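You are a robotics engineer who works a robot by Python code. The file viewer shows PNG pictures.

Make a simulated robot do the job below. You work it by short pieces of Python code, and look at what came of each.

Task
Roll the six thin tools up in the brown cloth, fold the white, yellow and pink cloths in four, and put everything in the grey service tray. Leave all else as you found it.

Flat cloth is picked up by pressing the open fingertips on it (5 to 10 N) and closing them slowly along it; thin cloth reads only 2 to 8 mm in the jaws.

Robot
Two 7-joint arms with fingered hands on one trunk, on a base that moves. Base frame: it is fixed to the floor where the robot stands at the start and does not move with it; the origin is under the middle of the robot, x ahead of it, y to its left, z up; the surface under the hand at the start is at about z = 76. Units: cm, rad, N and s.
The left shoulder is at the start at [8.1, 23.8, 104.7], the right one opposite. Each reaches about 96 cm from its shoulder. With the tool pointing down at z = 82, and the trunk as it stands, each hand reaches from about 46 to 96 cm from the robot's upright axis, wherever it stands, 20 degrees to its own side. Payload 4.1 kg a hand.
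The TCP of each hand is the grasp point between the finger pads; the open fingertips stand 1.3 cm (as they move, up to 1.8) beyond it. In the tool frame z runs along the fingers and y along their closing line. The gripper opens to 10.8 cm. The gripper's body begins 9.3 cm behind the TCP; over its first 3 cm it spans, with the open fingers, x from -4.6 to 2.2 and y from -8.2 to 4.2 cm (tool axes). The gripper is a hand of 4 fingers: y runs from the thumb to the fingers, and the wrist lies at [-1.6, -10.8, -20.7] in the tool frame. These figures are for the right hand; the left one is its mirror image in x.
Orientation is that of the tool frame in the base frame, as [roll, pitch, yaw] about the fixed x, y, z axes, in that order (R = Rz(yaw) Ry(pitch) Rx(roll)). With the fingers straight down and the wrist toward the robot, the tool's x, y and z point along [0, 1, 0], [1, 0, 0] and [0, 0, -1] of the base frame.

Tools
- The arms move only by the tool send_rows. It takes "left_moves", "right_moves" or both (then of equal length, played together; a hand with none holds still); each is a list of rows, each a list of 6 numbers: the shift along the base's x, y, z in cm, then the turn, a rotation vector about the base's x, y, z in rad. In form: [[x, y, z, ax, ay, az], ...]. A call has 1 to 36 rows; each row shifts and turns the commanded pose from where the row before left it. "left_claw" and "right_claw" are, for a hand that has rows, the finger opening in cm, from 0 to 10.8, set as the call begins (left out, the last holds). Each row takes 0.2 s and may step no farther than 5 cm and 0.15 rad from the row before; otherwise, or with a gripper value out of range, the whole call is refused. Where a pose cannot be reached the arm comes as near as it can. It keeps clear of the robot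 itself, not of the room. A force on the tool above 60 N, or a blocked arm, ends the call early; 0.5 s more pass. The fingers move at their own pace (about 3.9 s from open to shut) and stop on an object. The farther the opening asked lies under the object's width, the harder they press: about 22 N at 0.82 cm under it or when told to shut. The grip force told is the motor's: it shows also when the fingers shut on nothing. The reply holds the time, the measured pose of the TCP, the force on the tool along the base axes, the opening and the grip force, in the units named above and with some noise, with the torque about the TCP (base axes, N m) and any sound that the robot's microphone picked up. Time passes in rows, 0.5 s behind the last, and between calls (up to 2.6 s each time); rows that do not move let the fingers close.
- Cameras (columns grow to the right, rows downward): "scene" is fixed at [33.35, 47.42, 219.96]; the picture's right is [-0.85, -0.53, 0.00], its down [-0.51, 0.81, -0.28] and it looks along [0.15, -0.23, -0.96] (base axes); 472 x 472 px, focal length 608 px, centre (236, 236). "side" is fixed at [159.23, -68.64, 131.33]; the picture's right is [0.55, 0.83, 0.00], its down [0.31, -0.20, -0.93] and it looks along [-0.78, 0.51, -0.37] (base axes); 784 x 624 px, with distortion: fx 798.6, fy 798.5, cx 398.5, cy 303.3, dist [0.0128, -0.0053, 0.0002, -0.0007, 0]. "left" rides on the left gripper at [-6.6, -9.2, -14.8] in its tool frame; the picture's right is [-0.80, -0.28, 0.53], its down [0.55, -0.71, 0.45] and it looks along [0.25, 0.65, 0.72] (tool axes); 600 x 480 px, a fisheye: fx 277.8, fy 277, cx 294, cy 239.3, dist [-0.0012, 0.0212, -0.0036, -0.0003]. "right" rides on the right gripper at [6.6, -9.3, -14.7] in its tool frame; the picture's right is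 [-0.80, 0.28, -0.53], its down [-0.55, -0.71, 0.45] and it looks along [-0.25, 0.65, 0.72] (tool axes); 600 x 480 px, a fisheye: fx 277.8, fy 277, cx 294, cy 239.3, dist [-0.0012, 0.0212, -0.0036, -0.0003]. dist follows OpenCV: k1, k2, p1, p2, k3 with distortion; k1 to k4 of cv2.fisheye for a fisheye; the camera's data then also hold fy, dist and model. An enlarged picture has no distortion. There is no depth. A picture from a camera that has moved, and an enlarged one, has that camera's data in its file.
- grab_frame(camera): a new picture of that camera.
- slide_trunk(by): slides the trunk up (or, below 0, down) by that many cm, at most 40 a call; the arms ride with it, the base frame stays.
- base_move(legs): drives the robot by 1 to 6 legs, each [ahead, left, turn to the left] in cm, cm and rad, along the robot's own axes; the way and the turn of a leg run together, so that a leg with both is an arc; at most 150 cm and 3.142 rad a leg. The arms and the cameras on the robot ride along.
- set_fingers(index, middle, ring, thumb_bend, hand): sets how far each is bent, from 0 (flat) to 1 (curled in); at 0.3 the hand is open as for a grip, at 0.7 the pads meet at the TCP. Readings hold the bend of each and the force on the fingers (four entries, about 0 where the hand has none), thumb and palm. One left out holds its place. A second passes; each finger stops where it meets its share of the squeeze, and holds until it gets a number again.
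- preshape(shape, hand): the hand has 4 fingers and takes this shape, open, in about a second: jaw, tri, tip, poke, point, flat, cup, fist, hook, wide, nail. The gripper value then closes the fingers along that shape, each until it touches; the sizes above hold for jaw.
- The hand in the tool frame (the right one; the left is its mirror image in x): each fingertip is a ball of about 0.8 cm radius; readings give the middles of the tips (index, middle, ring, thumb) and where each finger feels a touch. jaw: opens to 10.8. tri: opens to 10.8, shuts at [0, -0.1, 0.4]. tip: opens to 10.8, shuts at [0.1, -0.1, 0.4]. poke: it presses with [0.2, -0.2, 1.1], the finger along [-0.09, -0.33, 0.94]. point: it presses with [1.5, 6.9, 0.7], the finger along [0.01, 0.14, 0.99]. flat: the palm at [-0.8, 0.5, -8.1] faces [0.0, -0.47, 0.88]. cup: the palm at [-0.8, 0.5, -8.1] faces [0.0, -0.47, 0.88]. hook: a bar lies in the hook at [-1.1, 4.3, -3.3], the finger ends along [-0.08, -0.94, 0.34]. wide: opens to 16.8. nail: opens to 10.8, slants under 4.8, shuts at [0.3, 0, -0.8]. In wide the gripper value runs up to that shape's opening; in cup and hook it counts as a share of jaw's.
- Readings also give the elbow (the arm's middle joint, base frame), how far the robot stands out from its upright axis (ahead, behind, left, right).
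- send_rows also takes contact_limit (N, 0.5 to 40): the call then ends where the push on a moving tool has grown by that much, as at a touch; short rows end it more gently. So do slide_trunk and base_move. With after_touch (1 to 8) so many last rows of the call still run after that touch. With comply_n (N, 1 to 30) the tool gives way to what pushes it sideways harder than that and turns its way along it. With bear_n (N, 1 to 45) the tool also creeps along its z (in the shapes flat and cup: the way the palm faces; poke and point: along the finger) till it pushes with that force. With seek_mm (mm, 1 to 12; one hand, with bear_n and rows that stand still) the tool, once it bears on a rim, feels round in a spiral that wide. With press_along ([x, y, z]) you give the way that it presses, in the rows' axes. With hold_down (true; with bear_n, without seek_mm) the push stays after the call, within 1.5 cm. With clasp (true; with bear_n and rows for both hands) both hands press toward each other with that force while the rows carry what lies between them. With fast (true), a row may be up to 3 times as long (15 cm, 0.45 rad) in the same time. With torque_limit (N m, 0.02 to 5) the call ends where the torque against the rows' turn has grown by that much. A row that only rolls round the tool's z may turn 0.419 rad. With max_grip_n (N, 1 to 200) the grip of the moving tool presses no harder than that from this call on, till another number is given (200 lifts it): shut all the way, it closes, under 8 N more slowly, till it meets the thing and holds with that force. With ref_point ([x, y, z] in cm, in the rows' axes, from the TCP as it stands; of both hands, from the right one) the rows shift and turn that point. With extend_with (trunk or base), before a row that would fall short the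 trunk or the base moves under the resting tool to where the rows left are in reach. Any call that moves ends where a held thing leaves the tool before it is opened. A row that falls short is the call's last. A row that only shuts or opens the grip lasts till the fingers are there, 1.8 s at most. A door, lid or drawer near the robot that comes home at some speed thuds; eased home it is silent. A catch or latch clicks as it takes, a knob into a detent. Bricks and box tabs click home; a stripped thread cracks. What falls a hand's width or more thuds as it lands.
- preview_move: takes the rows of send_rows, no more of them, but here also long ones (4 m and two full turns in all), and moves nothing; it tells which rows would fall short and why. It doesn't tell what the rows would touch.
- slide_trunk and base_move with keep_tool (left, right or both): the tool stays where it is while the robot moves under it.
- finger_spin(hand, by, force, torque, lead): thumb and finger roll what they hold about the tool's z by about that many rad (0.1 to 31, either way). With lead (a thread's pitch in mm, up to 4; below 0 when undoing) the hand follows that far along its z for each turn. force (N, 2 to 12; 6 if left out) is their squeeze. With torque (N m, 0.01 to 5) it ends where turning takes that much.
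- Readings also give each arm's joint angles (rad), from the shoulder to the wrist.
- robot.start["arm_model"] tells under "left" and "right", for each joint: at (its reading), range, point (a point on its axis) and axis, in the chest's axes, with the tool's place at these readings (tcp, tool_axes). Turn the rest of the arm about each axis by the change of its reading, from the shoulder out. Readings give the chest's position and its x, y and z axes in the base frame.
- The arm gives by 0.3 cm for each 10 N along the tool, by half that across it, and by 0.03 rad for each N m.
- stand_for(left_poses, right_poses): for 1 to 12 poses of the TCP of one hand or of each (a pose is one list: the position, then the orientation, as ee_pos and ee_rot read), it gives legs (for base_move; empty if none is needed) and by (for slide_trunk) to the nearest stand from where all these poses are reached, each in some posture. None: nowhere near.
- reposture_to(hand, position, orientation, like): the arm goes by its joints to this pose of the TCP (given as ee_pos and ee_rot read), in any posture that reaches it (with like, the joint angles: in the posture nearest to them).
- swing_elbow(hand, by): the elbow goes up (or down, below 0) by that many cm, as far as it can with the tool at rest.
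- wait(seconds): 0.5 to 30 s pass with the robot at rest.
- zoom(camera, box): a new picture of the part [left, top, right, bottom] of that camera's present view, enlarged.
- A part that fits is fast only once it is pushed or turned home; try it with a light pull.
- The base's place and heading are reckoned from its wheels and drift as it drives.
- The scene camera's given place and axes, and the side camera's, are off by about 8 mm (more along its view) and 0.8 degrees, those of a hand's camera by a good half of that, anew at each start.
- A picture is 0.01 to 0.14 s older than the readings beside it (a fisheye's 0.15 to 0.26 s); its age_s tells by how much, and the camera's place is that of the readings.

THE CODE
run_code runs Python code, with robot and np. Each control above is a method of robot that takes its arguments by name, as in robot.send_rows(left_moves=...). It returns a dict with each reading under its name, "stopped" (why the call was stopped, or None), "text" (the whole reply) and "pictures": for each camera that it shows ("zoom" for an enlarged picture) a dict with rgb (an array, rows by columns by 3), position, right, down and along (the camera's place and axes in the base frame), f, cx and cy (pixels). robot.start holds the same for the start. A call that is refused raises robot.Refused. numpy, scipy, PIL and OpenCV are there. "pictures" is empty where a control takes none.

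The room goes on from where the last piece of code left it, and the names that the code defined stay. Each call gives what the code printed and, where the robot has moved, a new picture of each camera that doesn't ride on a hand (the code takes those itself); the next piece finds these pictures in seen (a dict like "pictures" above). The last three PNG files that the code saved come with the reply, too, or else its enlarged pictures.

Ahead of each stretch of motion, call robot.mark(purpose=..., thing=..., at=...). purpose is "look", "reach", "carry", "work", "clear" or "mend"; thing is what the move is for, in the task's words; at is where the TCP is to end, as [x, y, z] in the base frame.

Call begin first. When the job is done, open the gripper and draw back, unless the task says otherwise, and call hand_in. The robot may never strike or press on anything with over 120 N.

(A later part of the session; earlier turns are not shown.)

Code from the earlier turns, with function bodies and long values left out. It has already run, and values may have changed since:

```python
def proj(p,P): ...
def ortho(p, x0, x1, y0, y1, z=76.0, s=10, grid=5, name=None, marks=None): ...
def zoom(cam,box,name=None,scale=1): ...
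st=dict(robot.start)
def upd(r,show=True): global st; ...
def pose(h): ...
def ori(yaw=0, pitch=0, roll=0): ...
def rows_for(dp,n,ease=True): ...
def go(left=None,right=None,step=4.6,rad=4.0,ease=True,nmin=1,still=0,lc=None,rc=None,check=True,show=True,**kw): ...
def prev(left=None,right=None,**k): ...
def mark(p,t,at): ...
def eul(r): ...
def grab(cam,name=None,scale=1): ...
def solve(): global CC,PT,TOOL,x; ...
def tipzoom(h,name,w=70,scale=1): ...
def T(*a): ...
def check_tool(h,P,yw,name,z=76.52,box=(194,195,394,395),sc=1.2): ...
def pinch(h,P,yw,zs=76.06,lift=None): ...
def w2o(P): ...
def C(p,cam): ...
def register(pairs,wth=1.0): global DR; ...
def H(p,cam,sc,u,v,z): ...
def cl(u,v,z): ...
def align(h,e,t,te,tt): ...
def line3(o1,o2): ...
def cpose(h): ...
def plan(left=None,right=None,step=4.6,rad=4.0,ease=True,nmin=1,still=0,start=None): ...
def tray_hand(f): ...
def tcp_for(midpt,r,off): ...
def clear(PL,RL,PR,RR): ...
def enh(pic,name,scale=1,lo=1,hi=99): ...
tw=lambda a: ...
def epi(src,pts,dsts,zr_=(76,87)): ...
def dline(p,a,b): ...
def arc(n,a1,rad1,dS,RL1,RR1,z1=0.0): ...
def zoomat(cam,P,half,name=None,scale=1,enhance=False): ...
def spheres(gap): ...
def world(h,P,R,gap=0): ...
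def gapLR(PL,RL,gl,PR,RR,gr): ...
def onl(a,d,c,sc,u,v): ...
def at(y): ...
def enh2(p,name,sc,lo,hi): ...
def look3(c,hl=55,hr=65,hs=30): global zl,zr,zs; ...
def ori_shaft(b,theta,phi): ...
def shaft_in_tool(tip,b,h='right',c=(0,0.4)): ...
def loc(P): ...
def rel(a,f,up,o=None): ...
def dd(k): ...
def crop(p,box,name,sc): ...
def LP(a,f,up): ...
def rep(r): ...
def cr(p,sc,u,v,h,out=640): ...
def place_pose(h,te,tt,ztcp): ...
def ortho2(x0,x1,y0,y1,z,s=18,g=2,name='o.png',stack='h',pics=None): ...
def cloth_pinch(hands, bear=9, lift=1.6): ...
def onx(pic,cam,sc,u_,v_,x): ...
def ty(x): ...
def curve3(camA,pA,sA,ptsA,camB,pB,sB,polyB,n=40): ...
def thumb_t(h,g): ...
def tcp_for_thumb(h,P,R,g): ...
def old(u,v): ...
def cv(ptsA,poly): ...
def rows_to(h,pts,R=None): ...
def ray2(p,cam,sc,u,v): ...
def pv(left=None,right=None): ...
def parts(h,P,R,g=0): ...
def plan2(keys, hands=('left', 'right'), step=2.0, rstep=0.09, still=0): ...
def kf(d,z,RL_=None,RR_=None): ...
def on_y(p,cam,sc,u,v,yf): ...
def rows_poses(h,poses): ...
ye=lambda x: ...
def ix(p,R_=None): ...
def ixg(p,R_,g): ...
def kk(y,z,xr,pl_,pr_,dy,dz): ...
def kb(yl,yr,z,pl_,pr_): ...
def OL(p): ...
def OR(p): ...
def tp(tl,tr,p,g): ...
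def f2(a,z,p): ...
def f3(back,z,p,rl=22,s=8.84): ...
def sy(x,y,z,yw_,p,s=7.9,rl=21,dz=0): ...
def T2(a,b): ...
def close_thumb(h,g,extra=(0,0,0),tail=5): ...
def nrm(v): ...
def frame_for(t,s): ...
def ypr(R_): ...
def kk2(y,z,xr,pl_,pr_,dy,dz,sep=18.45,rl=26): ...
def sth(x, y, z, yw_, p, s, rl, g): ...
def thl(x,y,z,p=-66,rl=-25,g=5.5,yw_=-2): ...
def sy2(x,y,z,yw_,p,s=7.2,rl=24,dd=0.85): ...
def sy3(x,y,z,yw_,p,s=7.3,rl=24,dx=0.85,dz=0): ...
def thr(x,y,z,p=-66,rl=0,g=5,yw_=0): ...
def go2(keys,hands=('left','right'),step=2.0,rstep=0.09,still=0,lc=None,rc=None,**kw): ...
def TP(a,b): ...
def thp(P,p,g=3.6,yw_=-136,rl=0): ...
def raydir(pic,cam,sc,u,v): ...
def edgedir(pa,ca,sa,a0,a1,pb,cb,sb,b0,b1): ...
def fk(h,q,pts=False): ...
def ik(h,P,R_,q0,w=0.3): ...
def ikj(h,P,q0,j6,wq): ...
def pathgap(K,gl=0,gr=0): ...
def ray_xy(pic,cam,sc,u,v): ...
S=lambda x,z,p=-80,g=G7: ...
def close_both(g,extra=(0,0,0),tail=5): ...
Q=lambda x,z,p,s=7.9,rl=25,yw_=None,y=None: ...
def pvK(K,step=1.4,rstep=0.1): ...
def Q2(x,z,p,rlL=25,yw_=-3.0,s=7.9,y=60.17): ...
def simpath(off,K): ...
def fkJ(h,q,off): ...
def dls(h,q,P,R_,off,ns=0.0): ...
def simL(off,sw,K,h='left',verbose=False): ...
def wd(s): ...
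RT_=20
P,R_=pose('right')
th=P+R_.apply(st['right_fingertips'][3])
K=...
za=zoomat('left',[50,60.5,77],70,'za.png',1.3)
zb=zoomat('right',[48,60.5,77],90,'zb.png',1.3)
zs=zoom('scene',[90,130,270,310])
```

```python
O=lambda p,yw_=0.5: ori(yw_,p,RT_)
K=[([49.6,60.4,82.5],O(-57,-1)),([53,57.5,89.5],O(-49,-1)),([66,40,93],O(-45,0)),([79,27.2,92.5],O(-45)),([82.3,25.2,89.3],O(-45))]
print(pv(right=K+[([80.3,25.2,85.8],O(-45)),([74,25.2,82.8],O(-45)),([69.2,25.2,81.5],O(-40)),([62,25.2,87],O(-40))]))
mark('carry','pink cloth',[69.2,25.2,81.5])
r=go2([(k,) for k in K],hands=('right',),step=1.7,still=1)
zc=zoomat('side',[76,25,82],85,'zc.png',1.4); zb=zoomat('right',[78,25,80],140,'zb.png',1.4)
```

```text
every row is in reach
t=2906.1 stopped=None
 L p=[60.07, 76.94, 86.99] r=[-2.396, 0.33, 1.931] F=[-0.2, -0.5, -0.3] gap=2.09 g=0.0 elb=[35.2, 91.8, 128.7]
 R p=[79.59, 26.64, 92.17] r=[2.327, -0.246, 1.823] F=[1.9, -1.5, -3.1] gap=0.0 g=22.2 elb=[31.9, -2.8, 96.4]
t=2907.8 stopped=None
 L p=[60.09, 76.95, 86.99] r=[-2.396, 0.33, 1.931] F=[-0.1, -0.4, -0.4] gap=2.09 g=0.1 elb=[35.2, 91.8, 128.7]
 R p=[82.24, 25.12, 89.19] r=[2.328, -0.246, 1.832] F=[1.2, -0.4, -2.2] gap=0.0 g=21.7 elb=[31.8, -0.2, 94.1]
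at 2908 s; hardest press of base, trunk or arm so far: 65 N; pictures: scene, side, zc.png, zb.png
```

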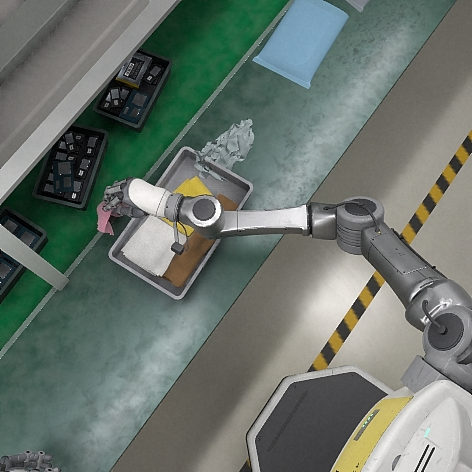

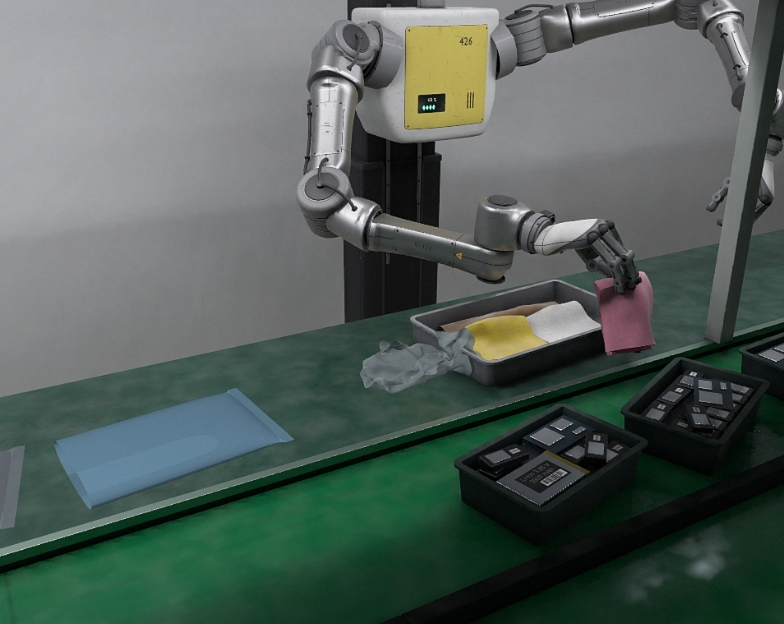

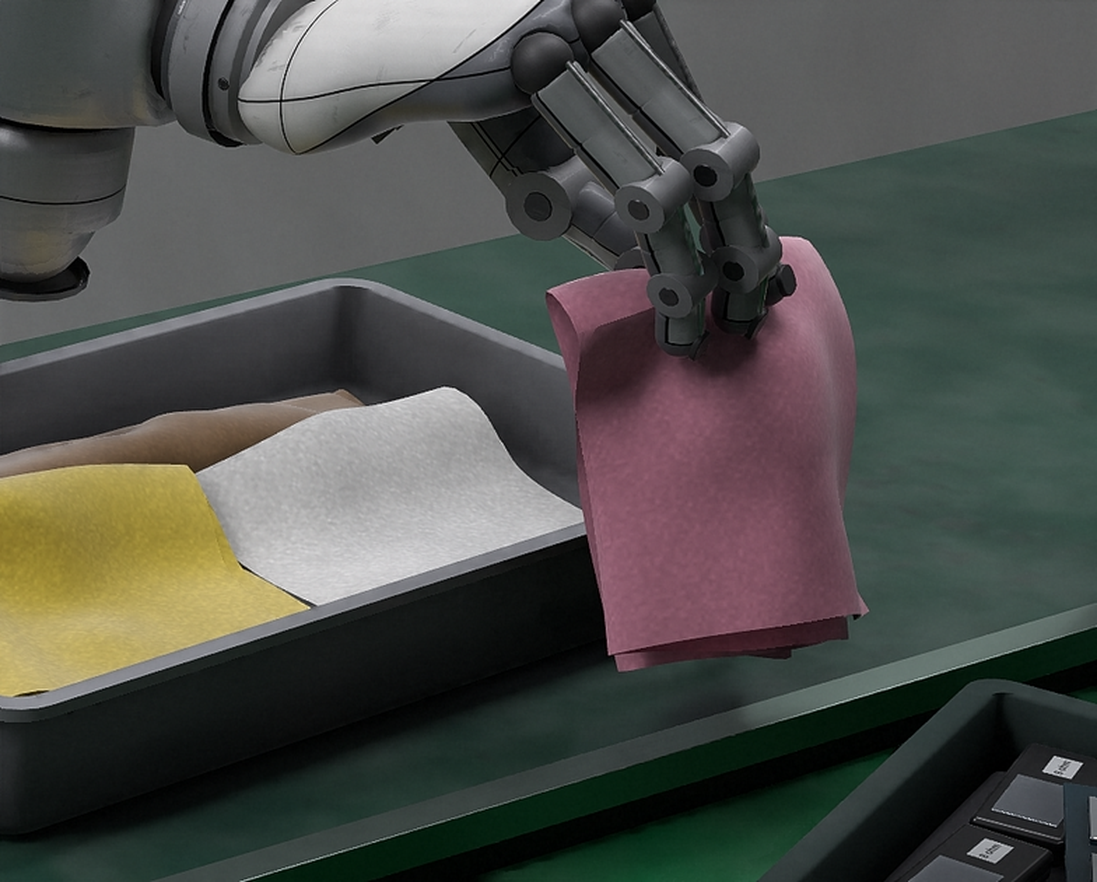

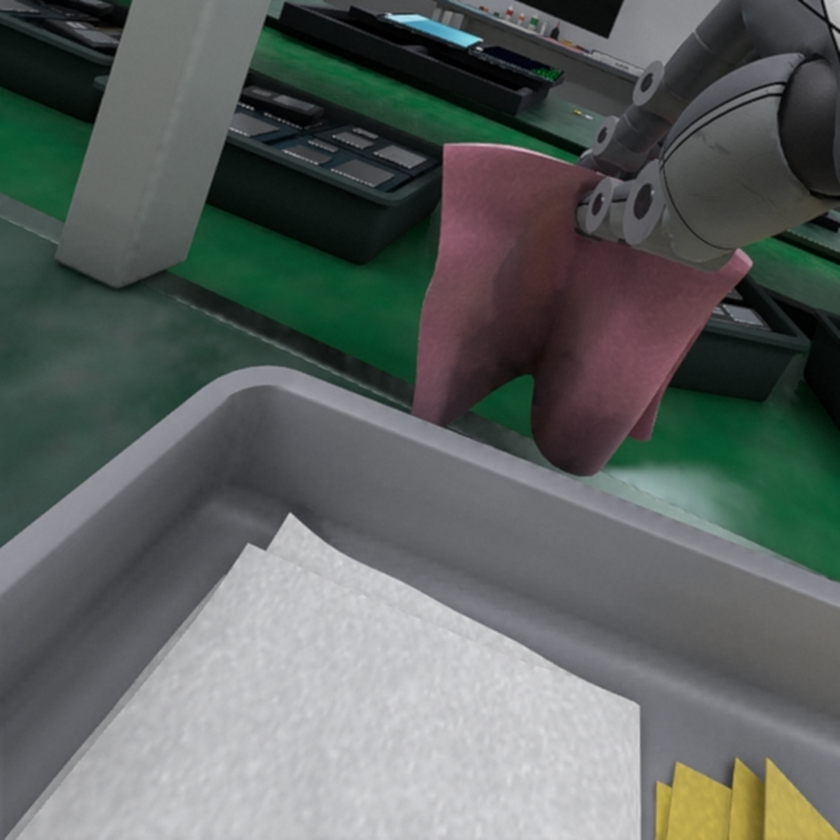

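```python
q=np.array(st['right_joint angles']); P,R_,J,PP=fkJ('right',q,np.zeros(3)); print(q,np.round(PP,1).tolist(),(J[3:,5]/25).round(2))
ps=grab('side'); print([H(ps,'side',1,497,281,z_).round(1).tolist() for z_ in (85,87,89,91)])
KT=[([81.8,25.2,87.3],O(-45)),([80.2,25.2,85.6],O(-44)),([77.5,25.2,84.2],O(-42)),([74,25.2,82.9],O(-40)),([71.3,25.2,82.0],O(-38)),([69.3,25.2,81.7],O(-37))]
for Pk,Rk in KT:
    q,e=dls('right',q,np.array(Pk)+P-pose('right')[0],Rk,np.zeros(3)); _,_,J,PP=fkJ('right',q,np.zeros(3)); print(Pk,PP[5].round(1),(J[3:,5]/25).round(2),PP[3].round(0))
print('white ridge',T(('side',zc,1.4,447,388),('scene',zs,1,*np.array(proj(C(zs,'scene'),np.array([66,30.8,78.]))).ravel())))
```

```text
[ 0.681  0.592 -0.801  1.311 -0.651 -0.302  1.826] [[6.3, 24.7, 117.4], [7.4, 17.4, 117.8], [14.1, 11.5, 110.7], [31.9, -0.2, 94.1], [41.9, 3.6, 91.0], [61.0, 16.3, 95.2], [66.3, 17.8, 94.7]] [0.1  0.04 0.99]
[[62.7, 15.4, 85.0], [66.9, 11.8, 87.0], [71.1, 8.3, 89.0], [75.3, 4.7, 91.0]]
[81.8, 25.2, 87.3] [60.6 16.4 93.4] [0.1  0.04 0.99] [31.  1. 92.]
[80.2, 25.2, 85.6] [59.1 16.4 92.1] [0.11 0.04 0.99] [30.  0. 92.]
[77.5, 25.2, 84.2] [56.6 16.4 91.4] [0.15 0.04 0.99] [28. -1. 92.]
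[74, 25.2, 82.9] [53.3 16.4 90.8] [0.19 0.03 0.98] [26. -3. 92.]
[71.3, 25.2, 82.0] [50.9 16.4 90.6] [0.22 0.02 0.97] [25. -5. 92.]
[69.3, 25.2, 81.7] [49.  16.4 90.7] [0.24 0.01 0.97] [24. -6. 92.]
white ridge (array([65.72, 30.93, 79.17]), array([0.01, 0.01]))
at 2908 s; hardest press of base, trunk or arm so far: 65 N; pictures: none, as the robot has not moved
```

```python
KT=[([81.8,25.2,87.2],O(-42)),([80.2,25.2,85.5],O(-37)),([77.5,25.2,84.2],O(-35)),([74,25.2,82.9],O(-35)),([71.3,25.2,82.0],O(-37)),([69.6,25.2,81.5],O(-39))]
mark('carry','pink cloth',KT[-1][0])
r=go2([(k,) for k in KT],hands=('right',),step=0.6,still=2)
zc=zoomat('side',[71,25,80],70,'zc.png',1.4); zb=zoomat('right',[70,25,80],140,'zb.png',1.4)
zs=zoom('scene',[90,130,270,310]); ortho(C(zs,'scene'),54,86,-6,38,78,20,2,'o.png')
```

```text
t=2915.3 stopped=None
 L p=[60.08, 76.92, 86.99] r=[-2.396, 0.33, 1.931] F=[0.1, -0.5, -0.8] gap=2.09 g=0.0 elb=[35.2, 91.7, 128.7]
 R p=[69.63, 25.17, 81.61] r=[2.432, -0.269, 1.799] F=[2.6, -1.7, -1.9] gap=0.0 g=21.7 elb=[23.9, -5.5, 91.8]
at 2915 s; hardest press of base, trunk or arm so far: 65 N; pictures: scene, side, zc.png, zb.png, o.png
```

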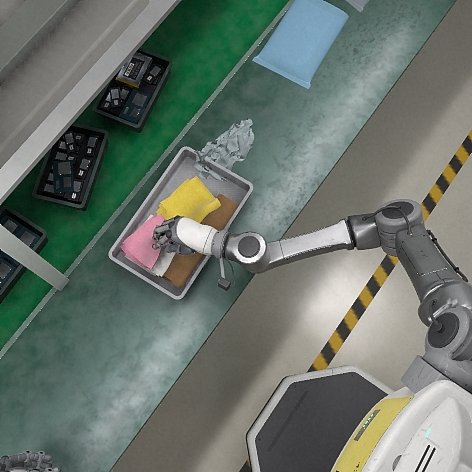

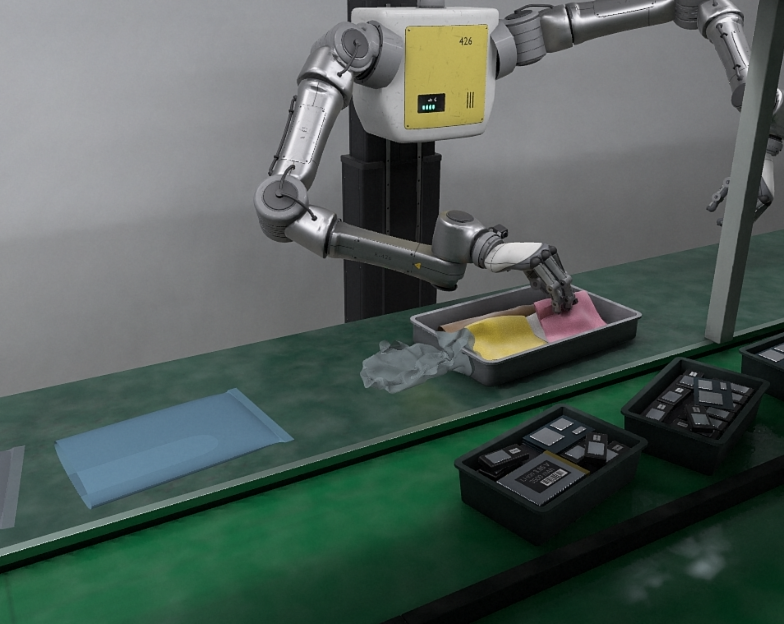

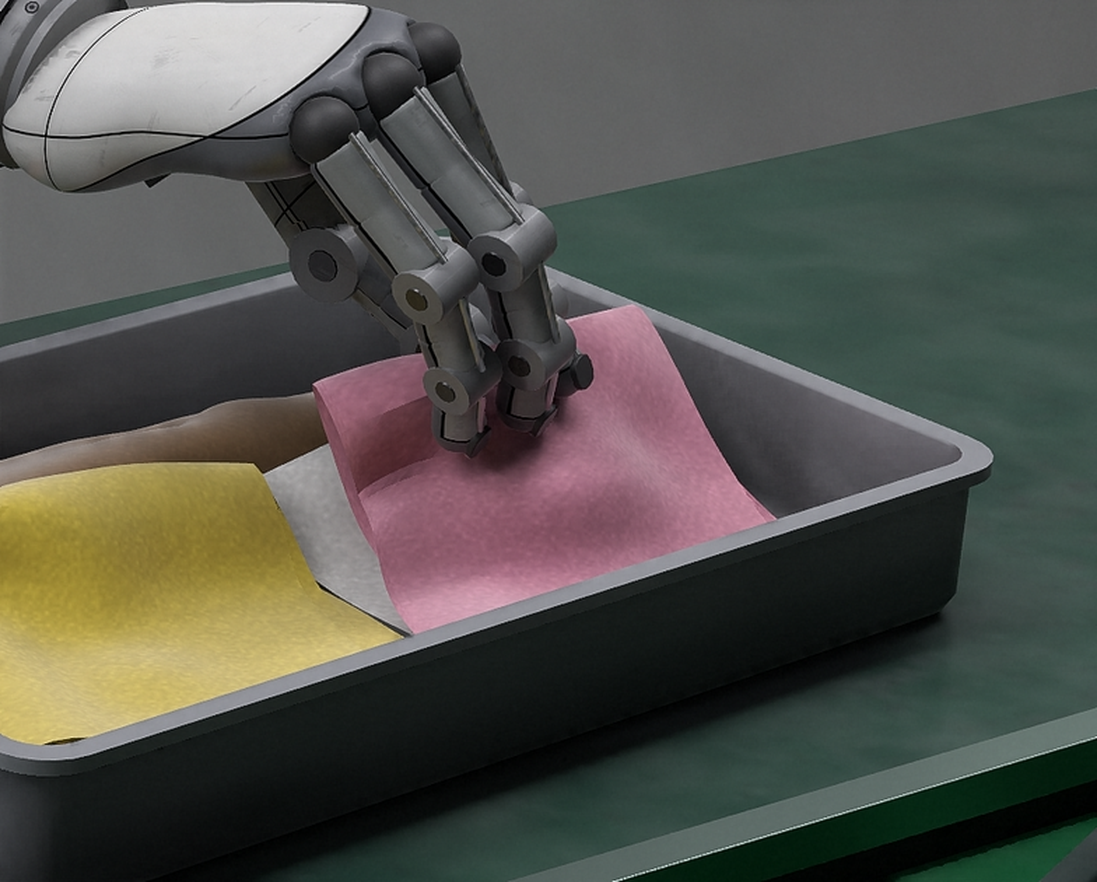

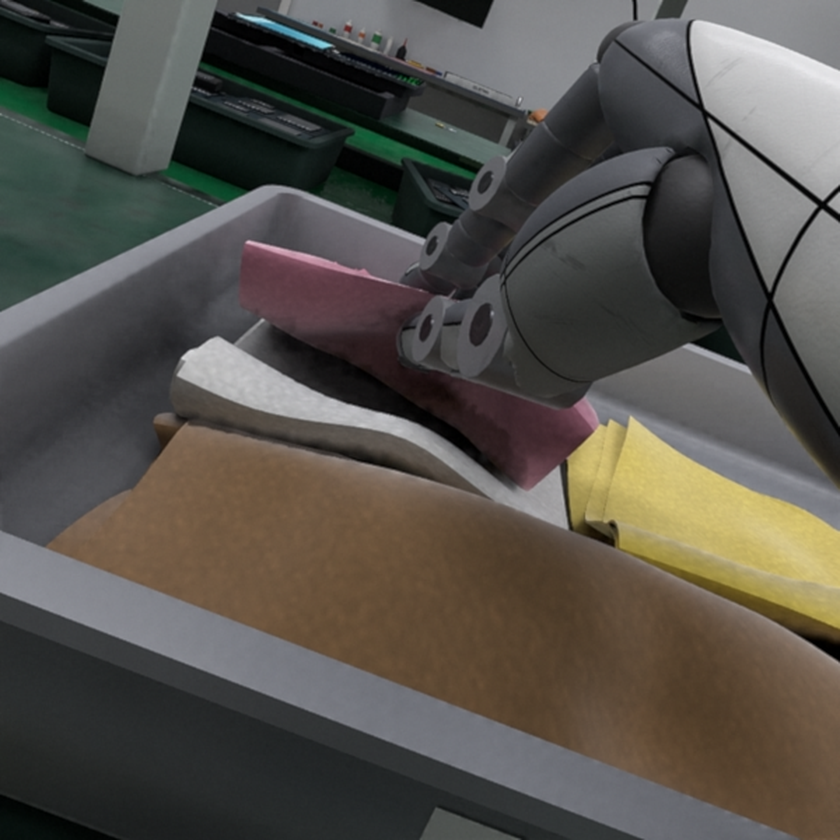

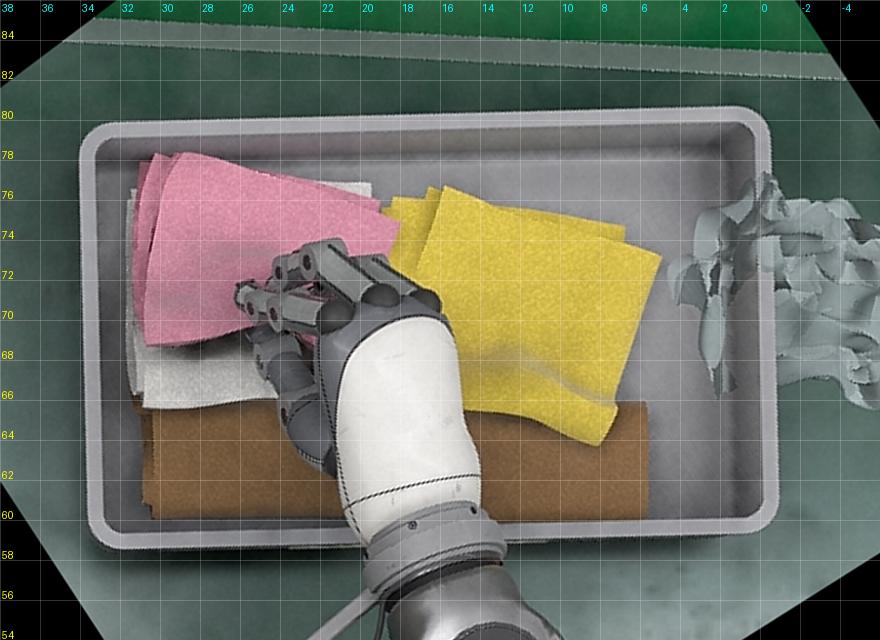

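```python
mark('carry','pink cloth',[68.2,25.2,80.9])
r=go2([(([68.9,25.2,81.2],O(-41,0)),),(([68.2,25.2,80.9],O(-42,-1)),)],hands=('right',),step=0.35,still=2)
zc=zoomat('side',[71,25,80],60,'zc.png',1.4); zb=zoomat('right',[69,25,80],120,'zb.png',1.4)
zs=zoom('scene',[90,130,270,310]); ortho(C(zs,'scene'),54,86,-6,38,78,20,2,'o.png')
```

```text
t=2917.4 stopped=None
 L p=[60.08, 76.93, 86.99] r=[-2.396, 0.33, 1.931] F=[0.1, -0.5, -0.5] gap=2.09 g=0.0 elb=[35.2, 91.7, 128.7]
 R p=[68.22, 25.21, 80.82] r=[2.379, -0.257, 1.792] F=[2.1, -1.7, -2.2] gap=0.0 g=21.8 elb=[21.4, -4.3, 89.3]
at 2917 s; hardest press of base, trunk or arm so far: 65 N; pictures: scene, side, zc.png, zb.png, o.png
```

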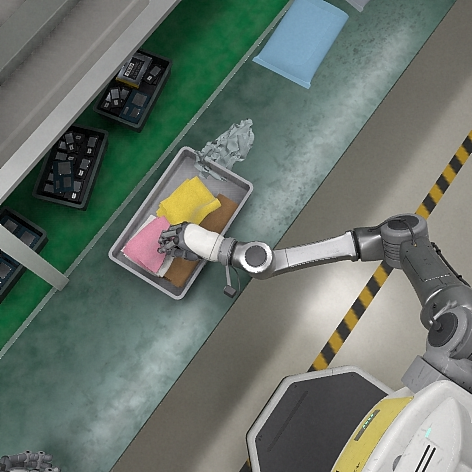

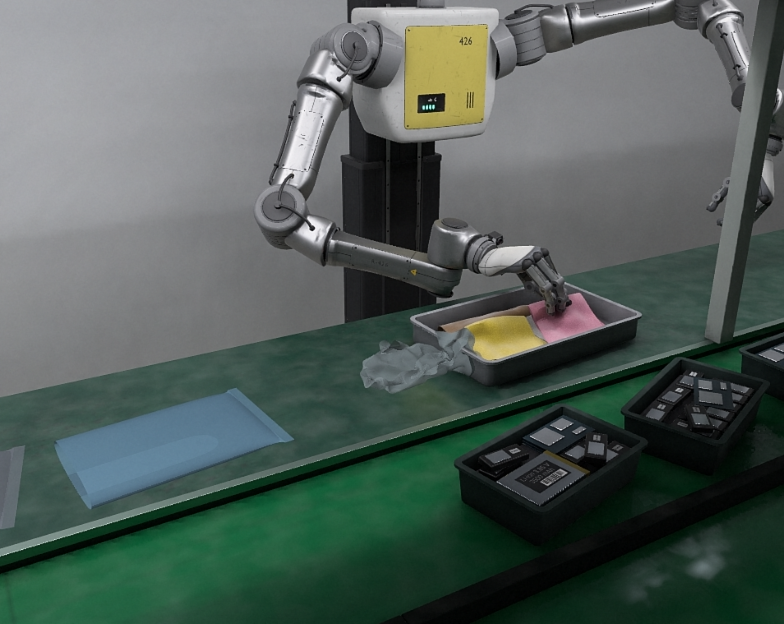

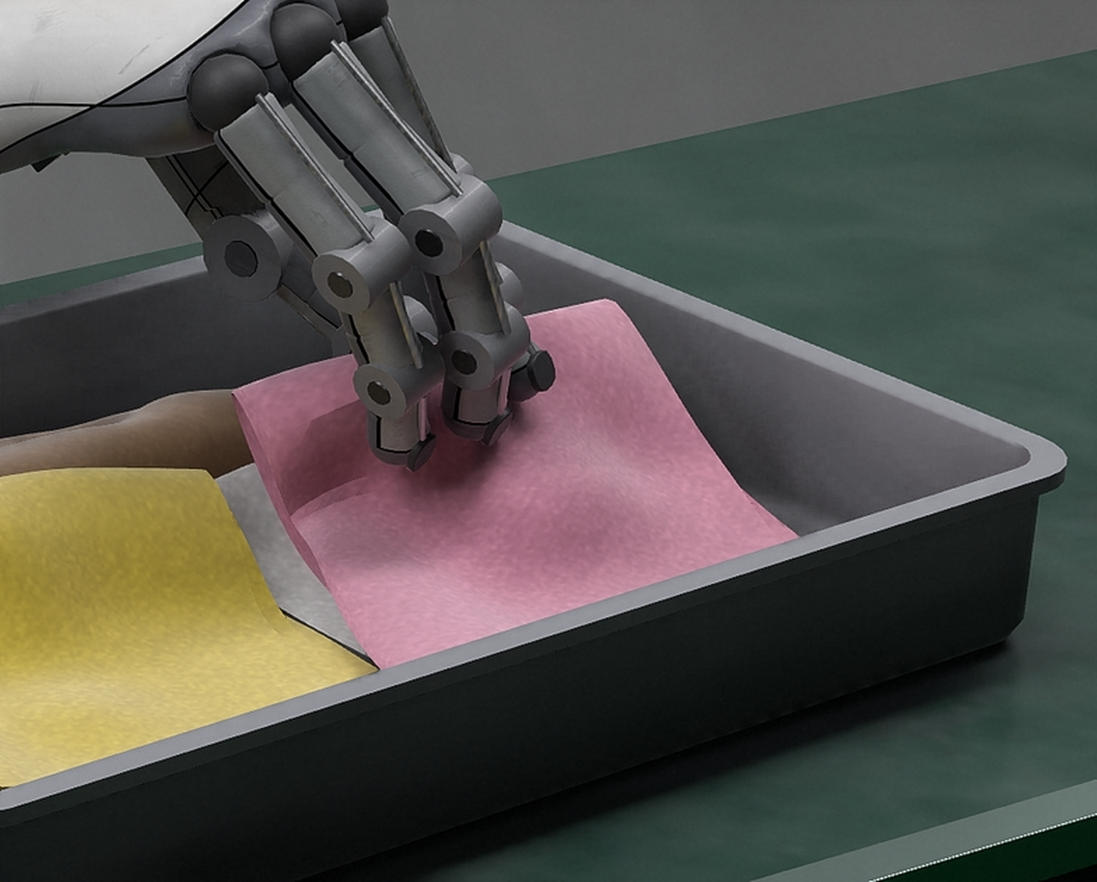

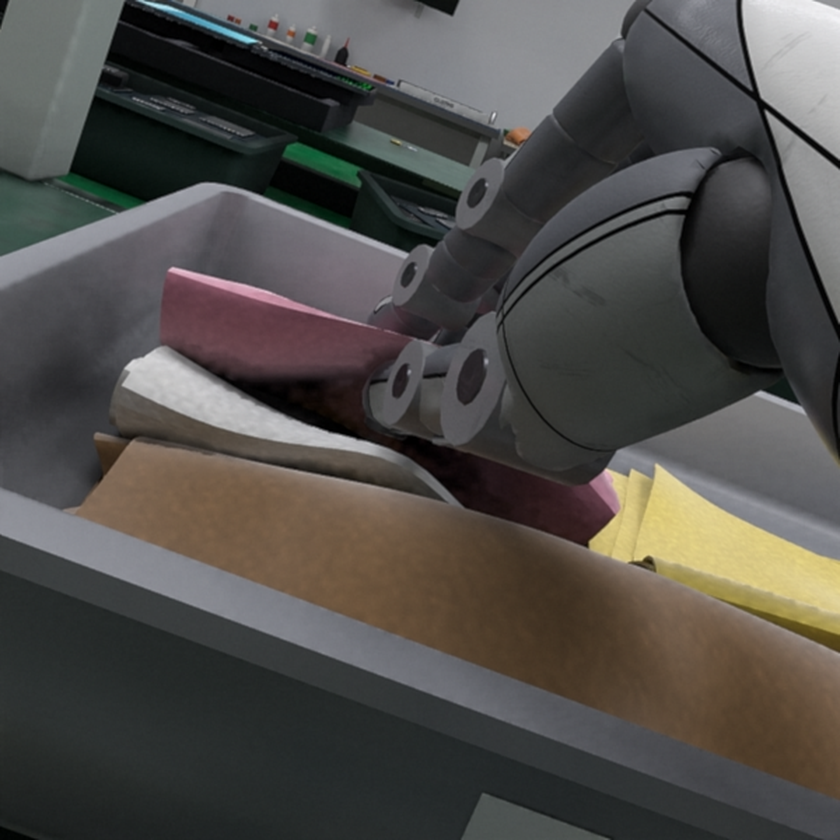

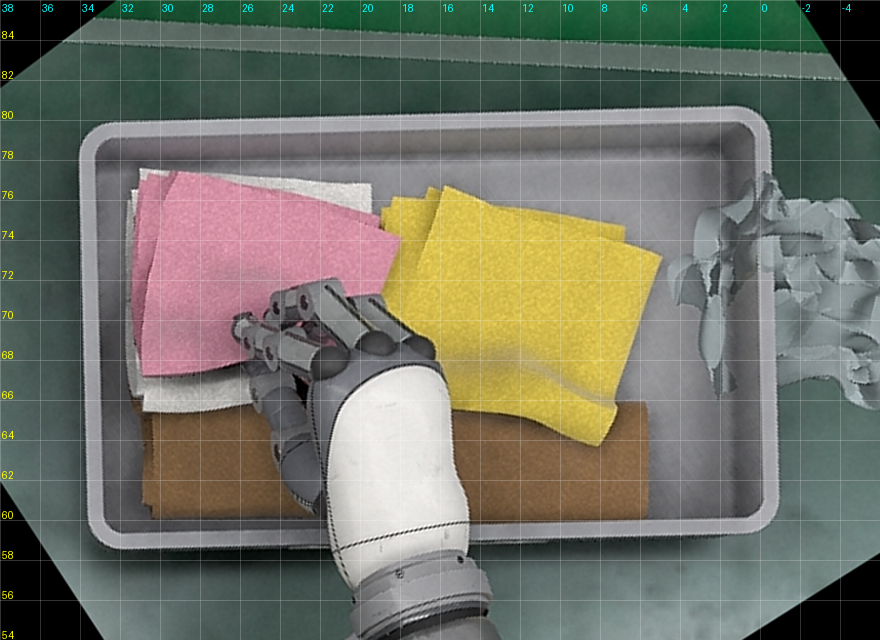

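```python
mark('clear','pink cloth',[62,25,86.5])
rows=[[0.1,0,0.15,0,0,0]]*5
r=upd(robot.send_rows(right_moves=rows+[[-0.4,-0.05,0.05,0,0,0],[-0.6,-0.15,0.1,0,0,0],[-0.7,-0.2,0.15,0,0,0],[-0.7,-0.2,0.2,0,0,0],[-0.7,-0.2,0.25,0,0,0],[-0.7,-0.2,0.3,0,0,0],[-0.7,-0.2,0.4,0,0,0],[-0.7,-0.2,0.6,0,0,0],[-0.6,-0.1,0.9,0,0,0],[-0.5,0,1.2,0,0,0]],right_claw=2.5))
zc=zoomat('side',[71,25,80],60,'zc.png',1.4); zb=zoomat('right',[71,25,79],110,'zb.png',1.4)
zs=zoom('scene',[90,130,270,310]); ortho(C(zs,'scene'),54,86,-6,38,78,20,2,'o.png')
```

```text
t=2920.8 stopped=None
 L p=[60.07, 76.92, 87.0] r=[-2.396, 0.33, 1.931] F=[0.0, -0.3, -0.7] gap=2.09 g=0.1 elb=[35.2, 91.7, 128.6]
 R p=[62.3, 23.72, 85.75] r=[2.379, -0.259, 1.793] F=[1.1, -1.4, -3.9] gap=2.63 g=0.0 elb=[18.6, -9.2, 92.4]
at 2921 s; hardest press of base, trunk or arm so far: 65 N; pictures: scene, side, zc.png, zb.png, o.png
```

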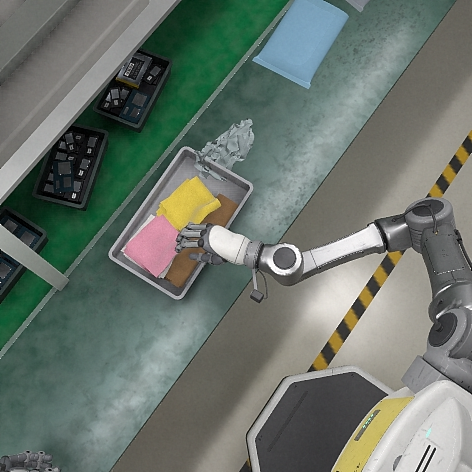

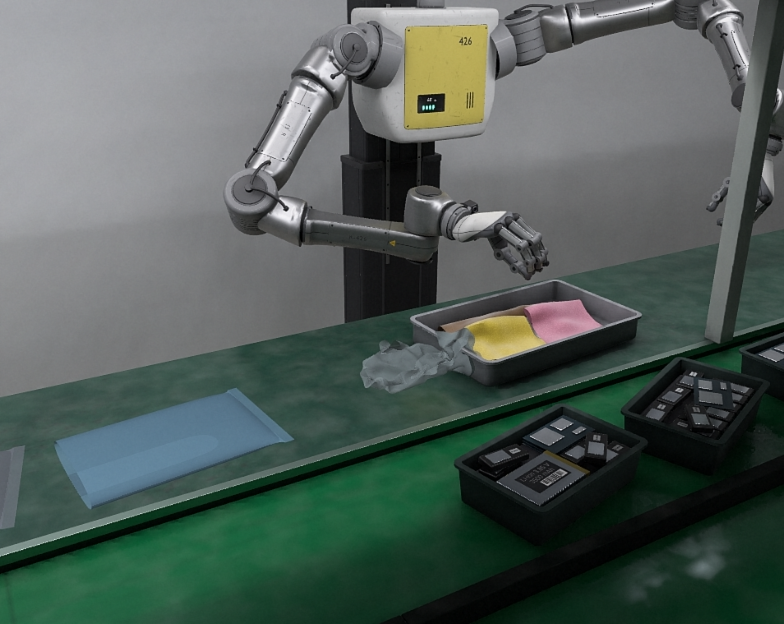

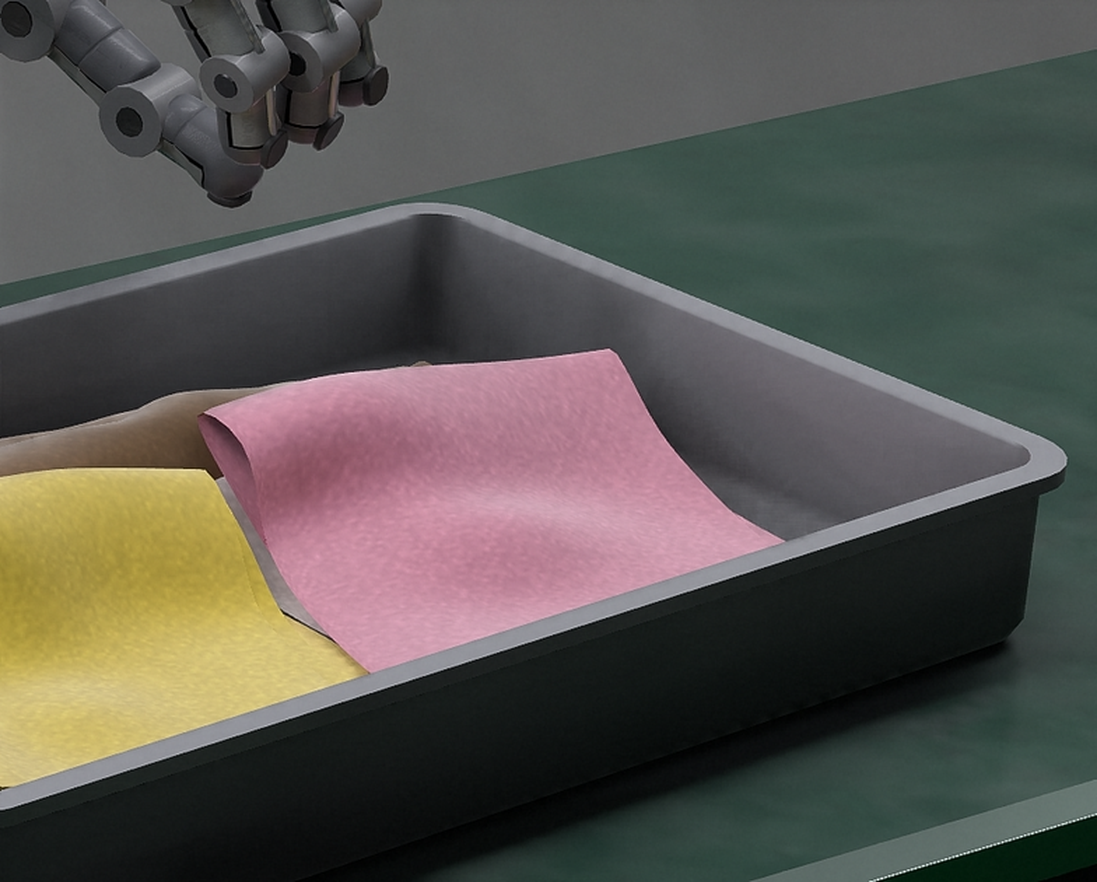

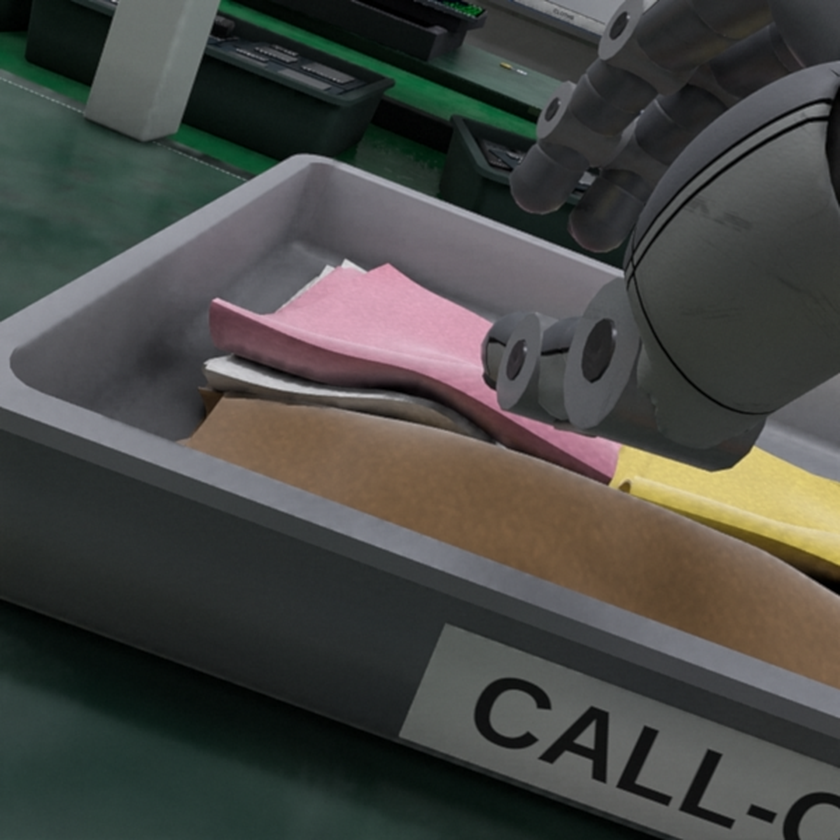

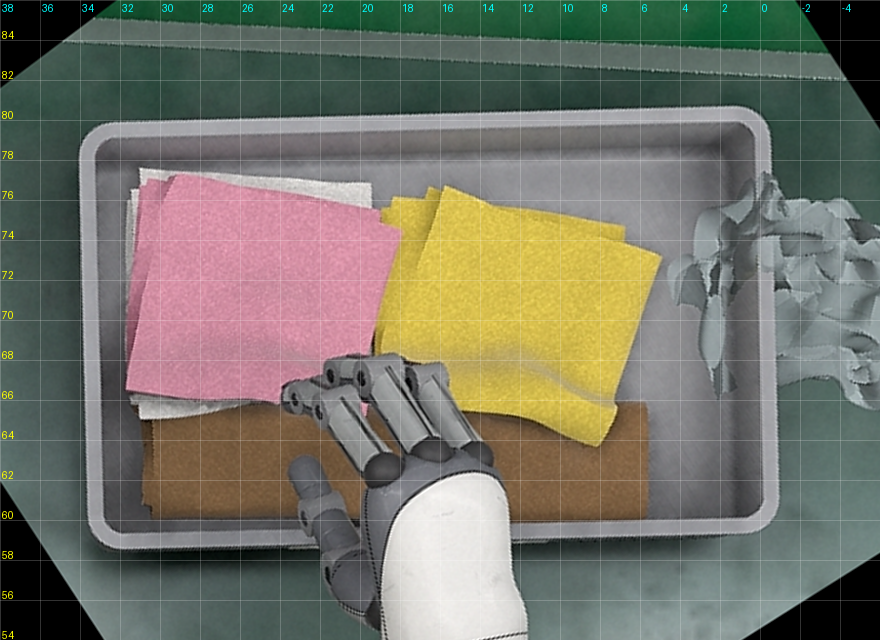

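```python
from PIL import Image
s0=robot.start['pictures']['scene']; s1=grab('scene')
ortho(C(s0,'scene'),44,100,-50,50,78,9,5,'o0.png'); ortho(C(s1,'scene'),44,100,-50,50,78,9,5,'o1.png')
a,b=Image.open('o0.png'),Image.open('o1.png'); im=Image.new('RGB',(a.width,a.height*2)); im.paste(a,(0,0)); im.paste(b,(0,a.height)); im.save('cmp.png')
d0=robot.start['pictures']['side']['rgb']; d1=grab('side')['rgb']
Image.fromarray(np.vstack([np.array(d0)[200:],np.array(d1)[200:]]).astype(np.uint8)).resize((1100,1190)).save('cmp2.png')
zs=zoom('scene',[170,100,290,220],'zs.png',1.8)
```

```text
at 2921 s; hardest press of base, trunk or arm so far: 65 N; pictures: cmp.png, cmp2.png, zs.png
```

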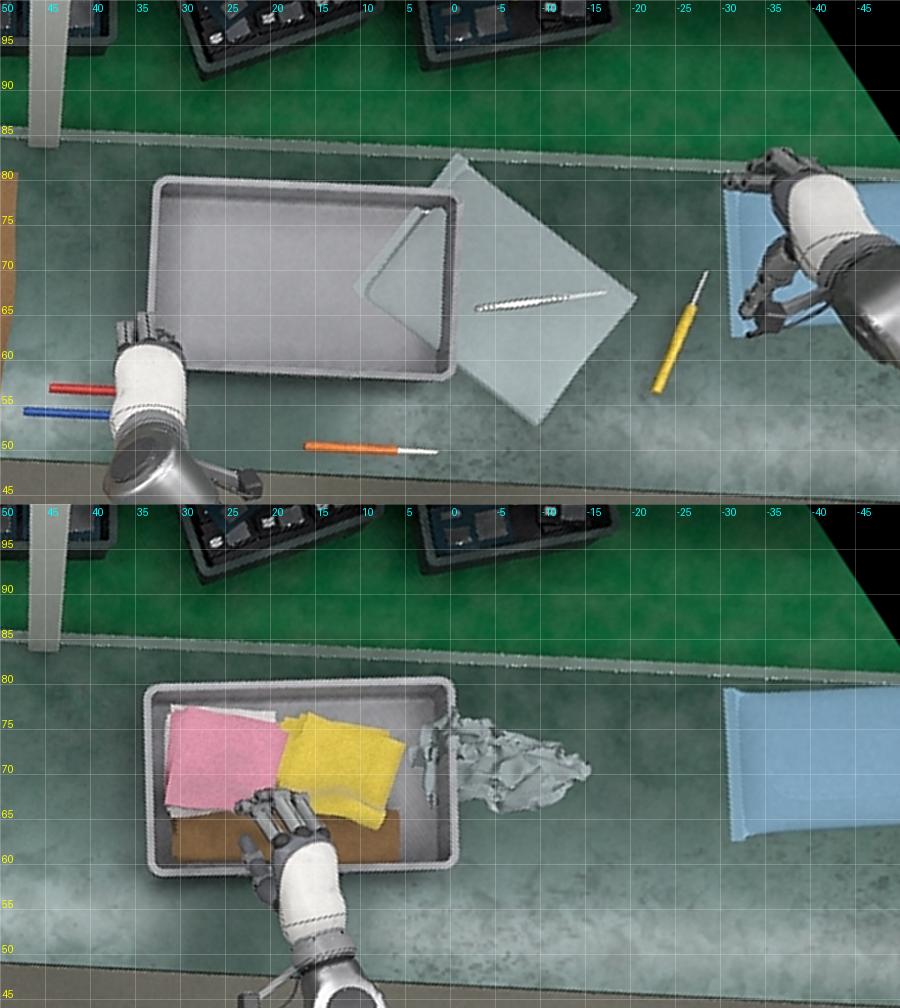

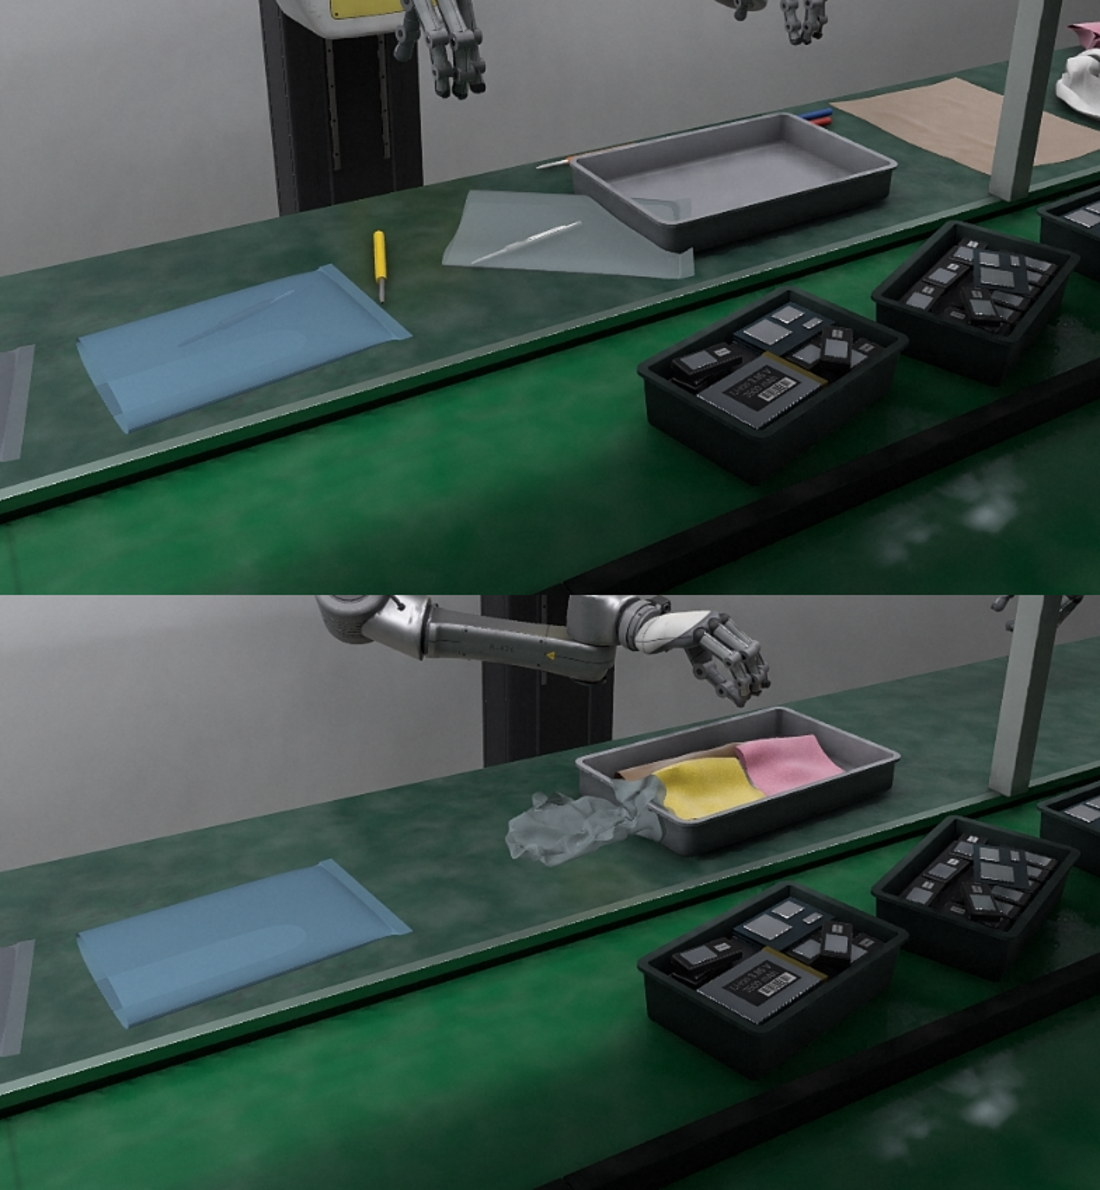

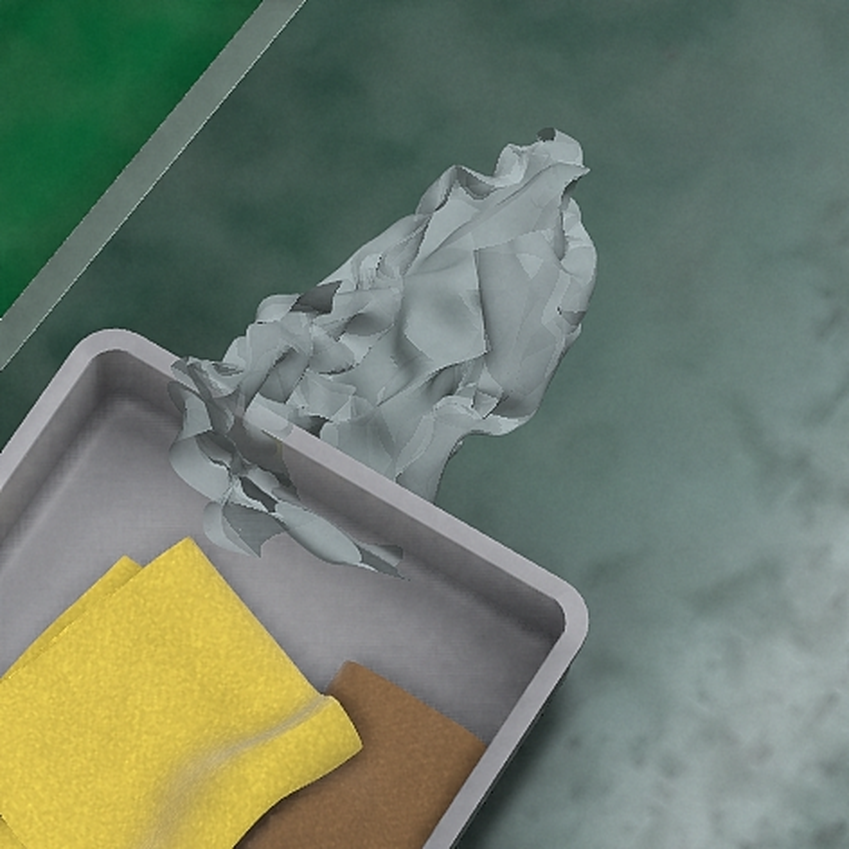

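```python
zs=zoom('scene',[90,130,270,310]); zc=zoomat('side',[76,5,80],50,'zc.png',1.2)
Rn=ori(0,12,0)
K=[([65,19,89.5],ori(0,-25,14)),([73,9.5,88],ori(0,2,4)),([76.9,6.8,84.5],Rn),([76.9,6.8,81.5],Rn)]
t=pv(right=K+[([73.9,6.8,81.5],Rn),([74.6,6.8,84],Rn),([60,8,95],ori(0,-15,0))]); print(t)
ortho(C(zs,'scene'),70,88,-6,16,80.6,36,1,'o.png')
```

```text
every row is in reach
at 2921 s; hardest press of base, trunk or arm so far: 65 N; pictures: scene, side, zc.png, o.png
```

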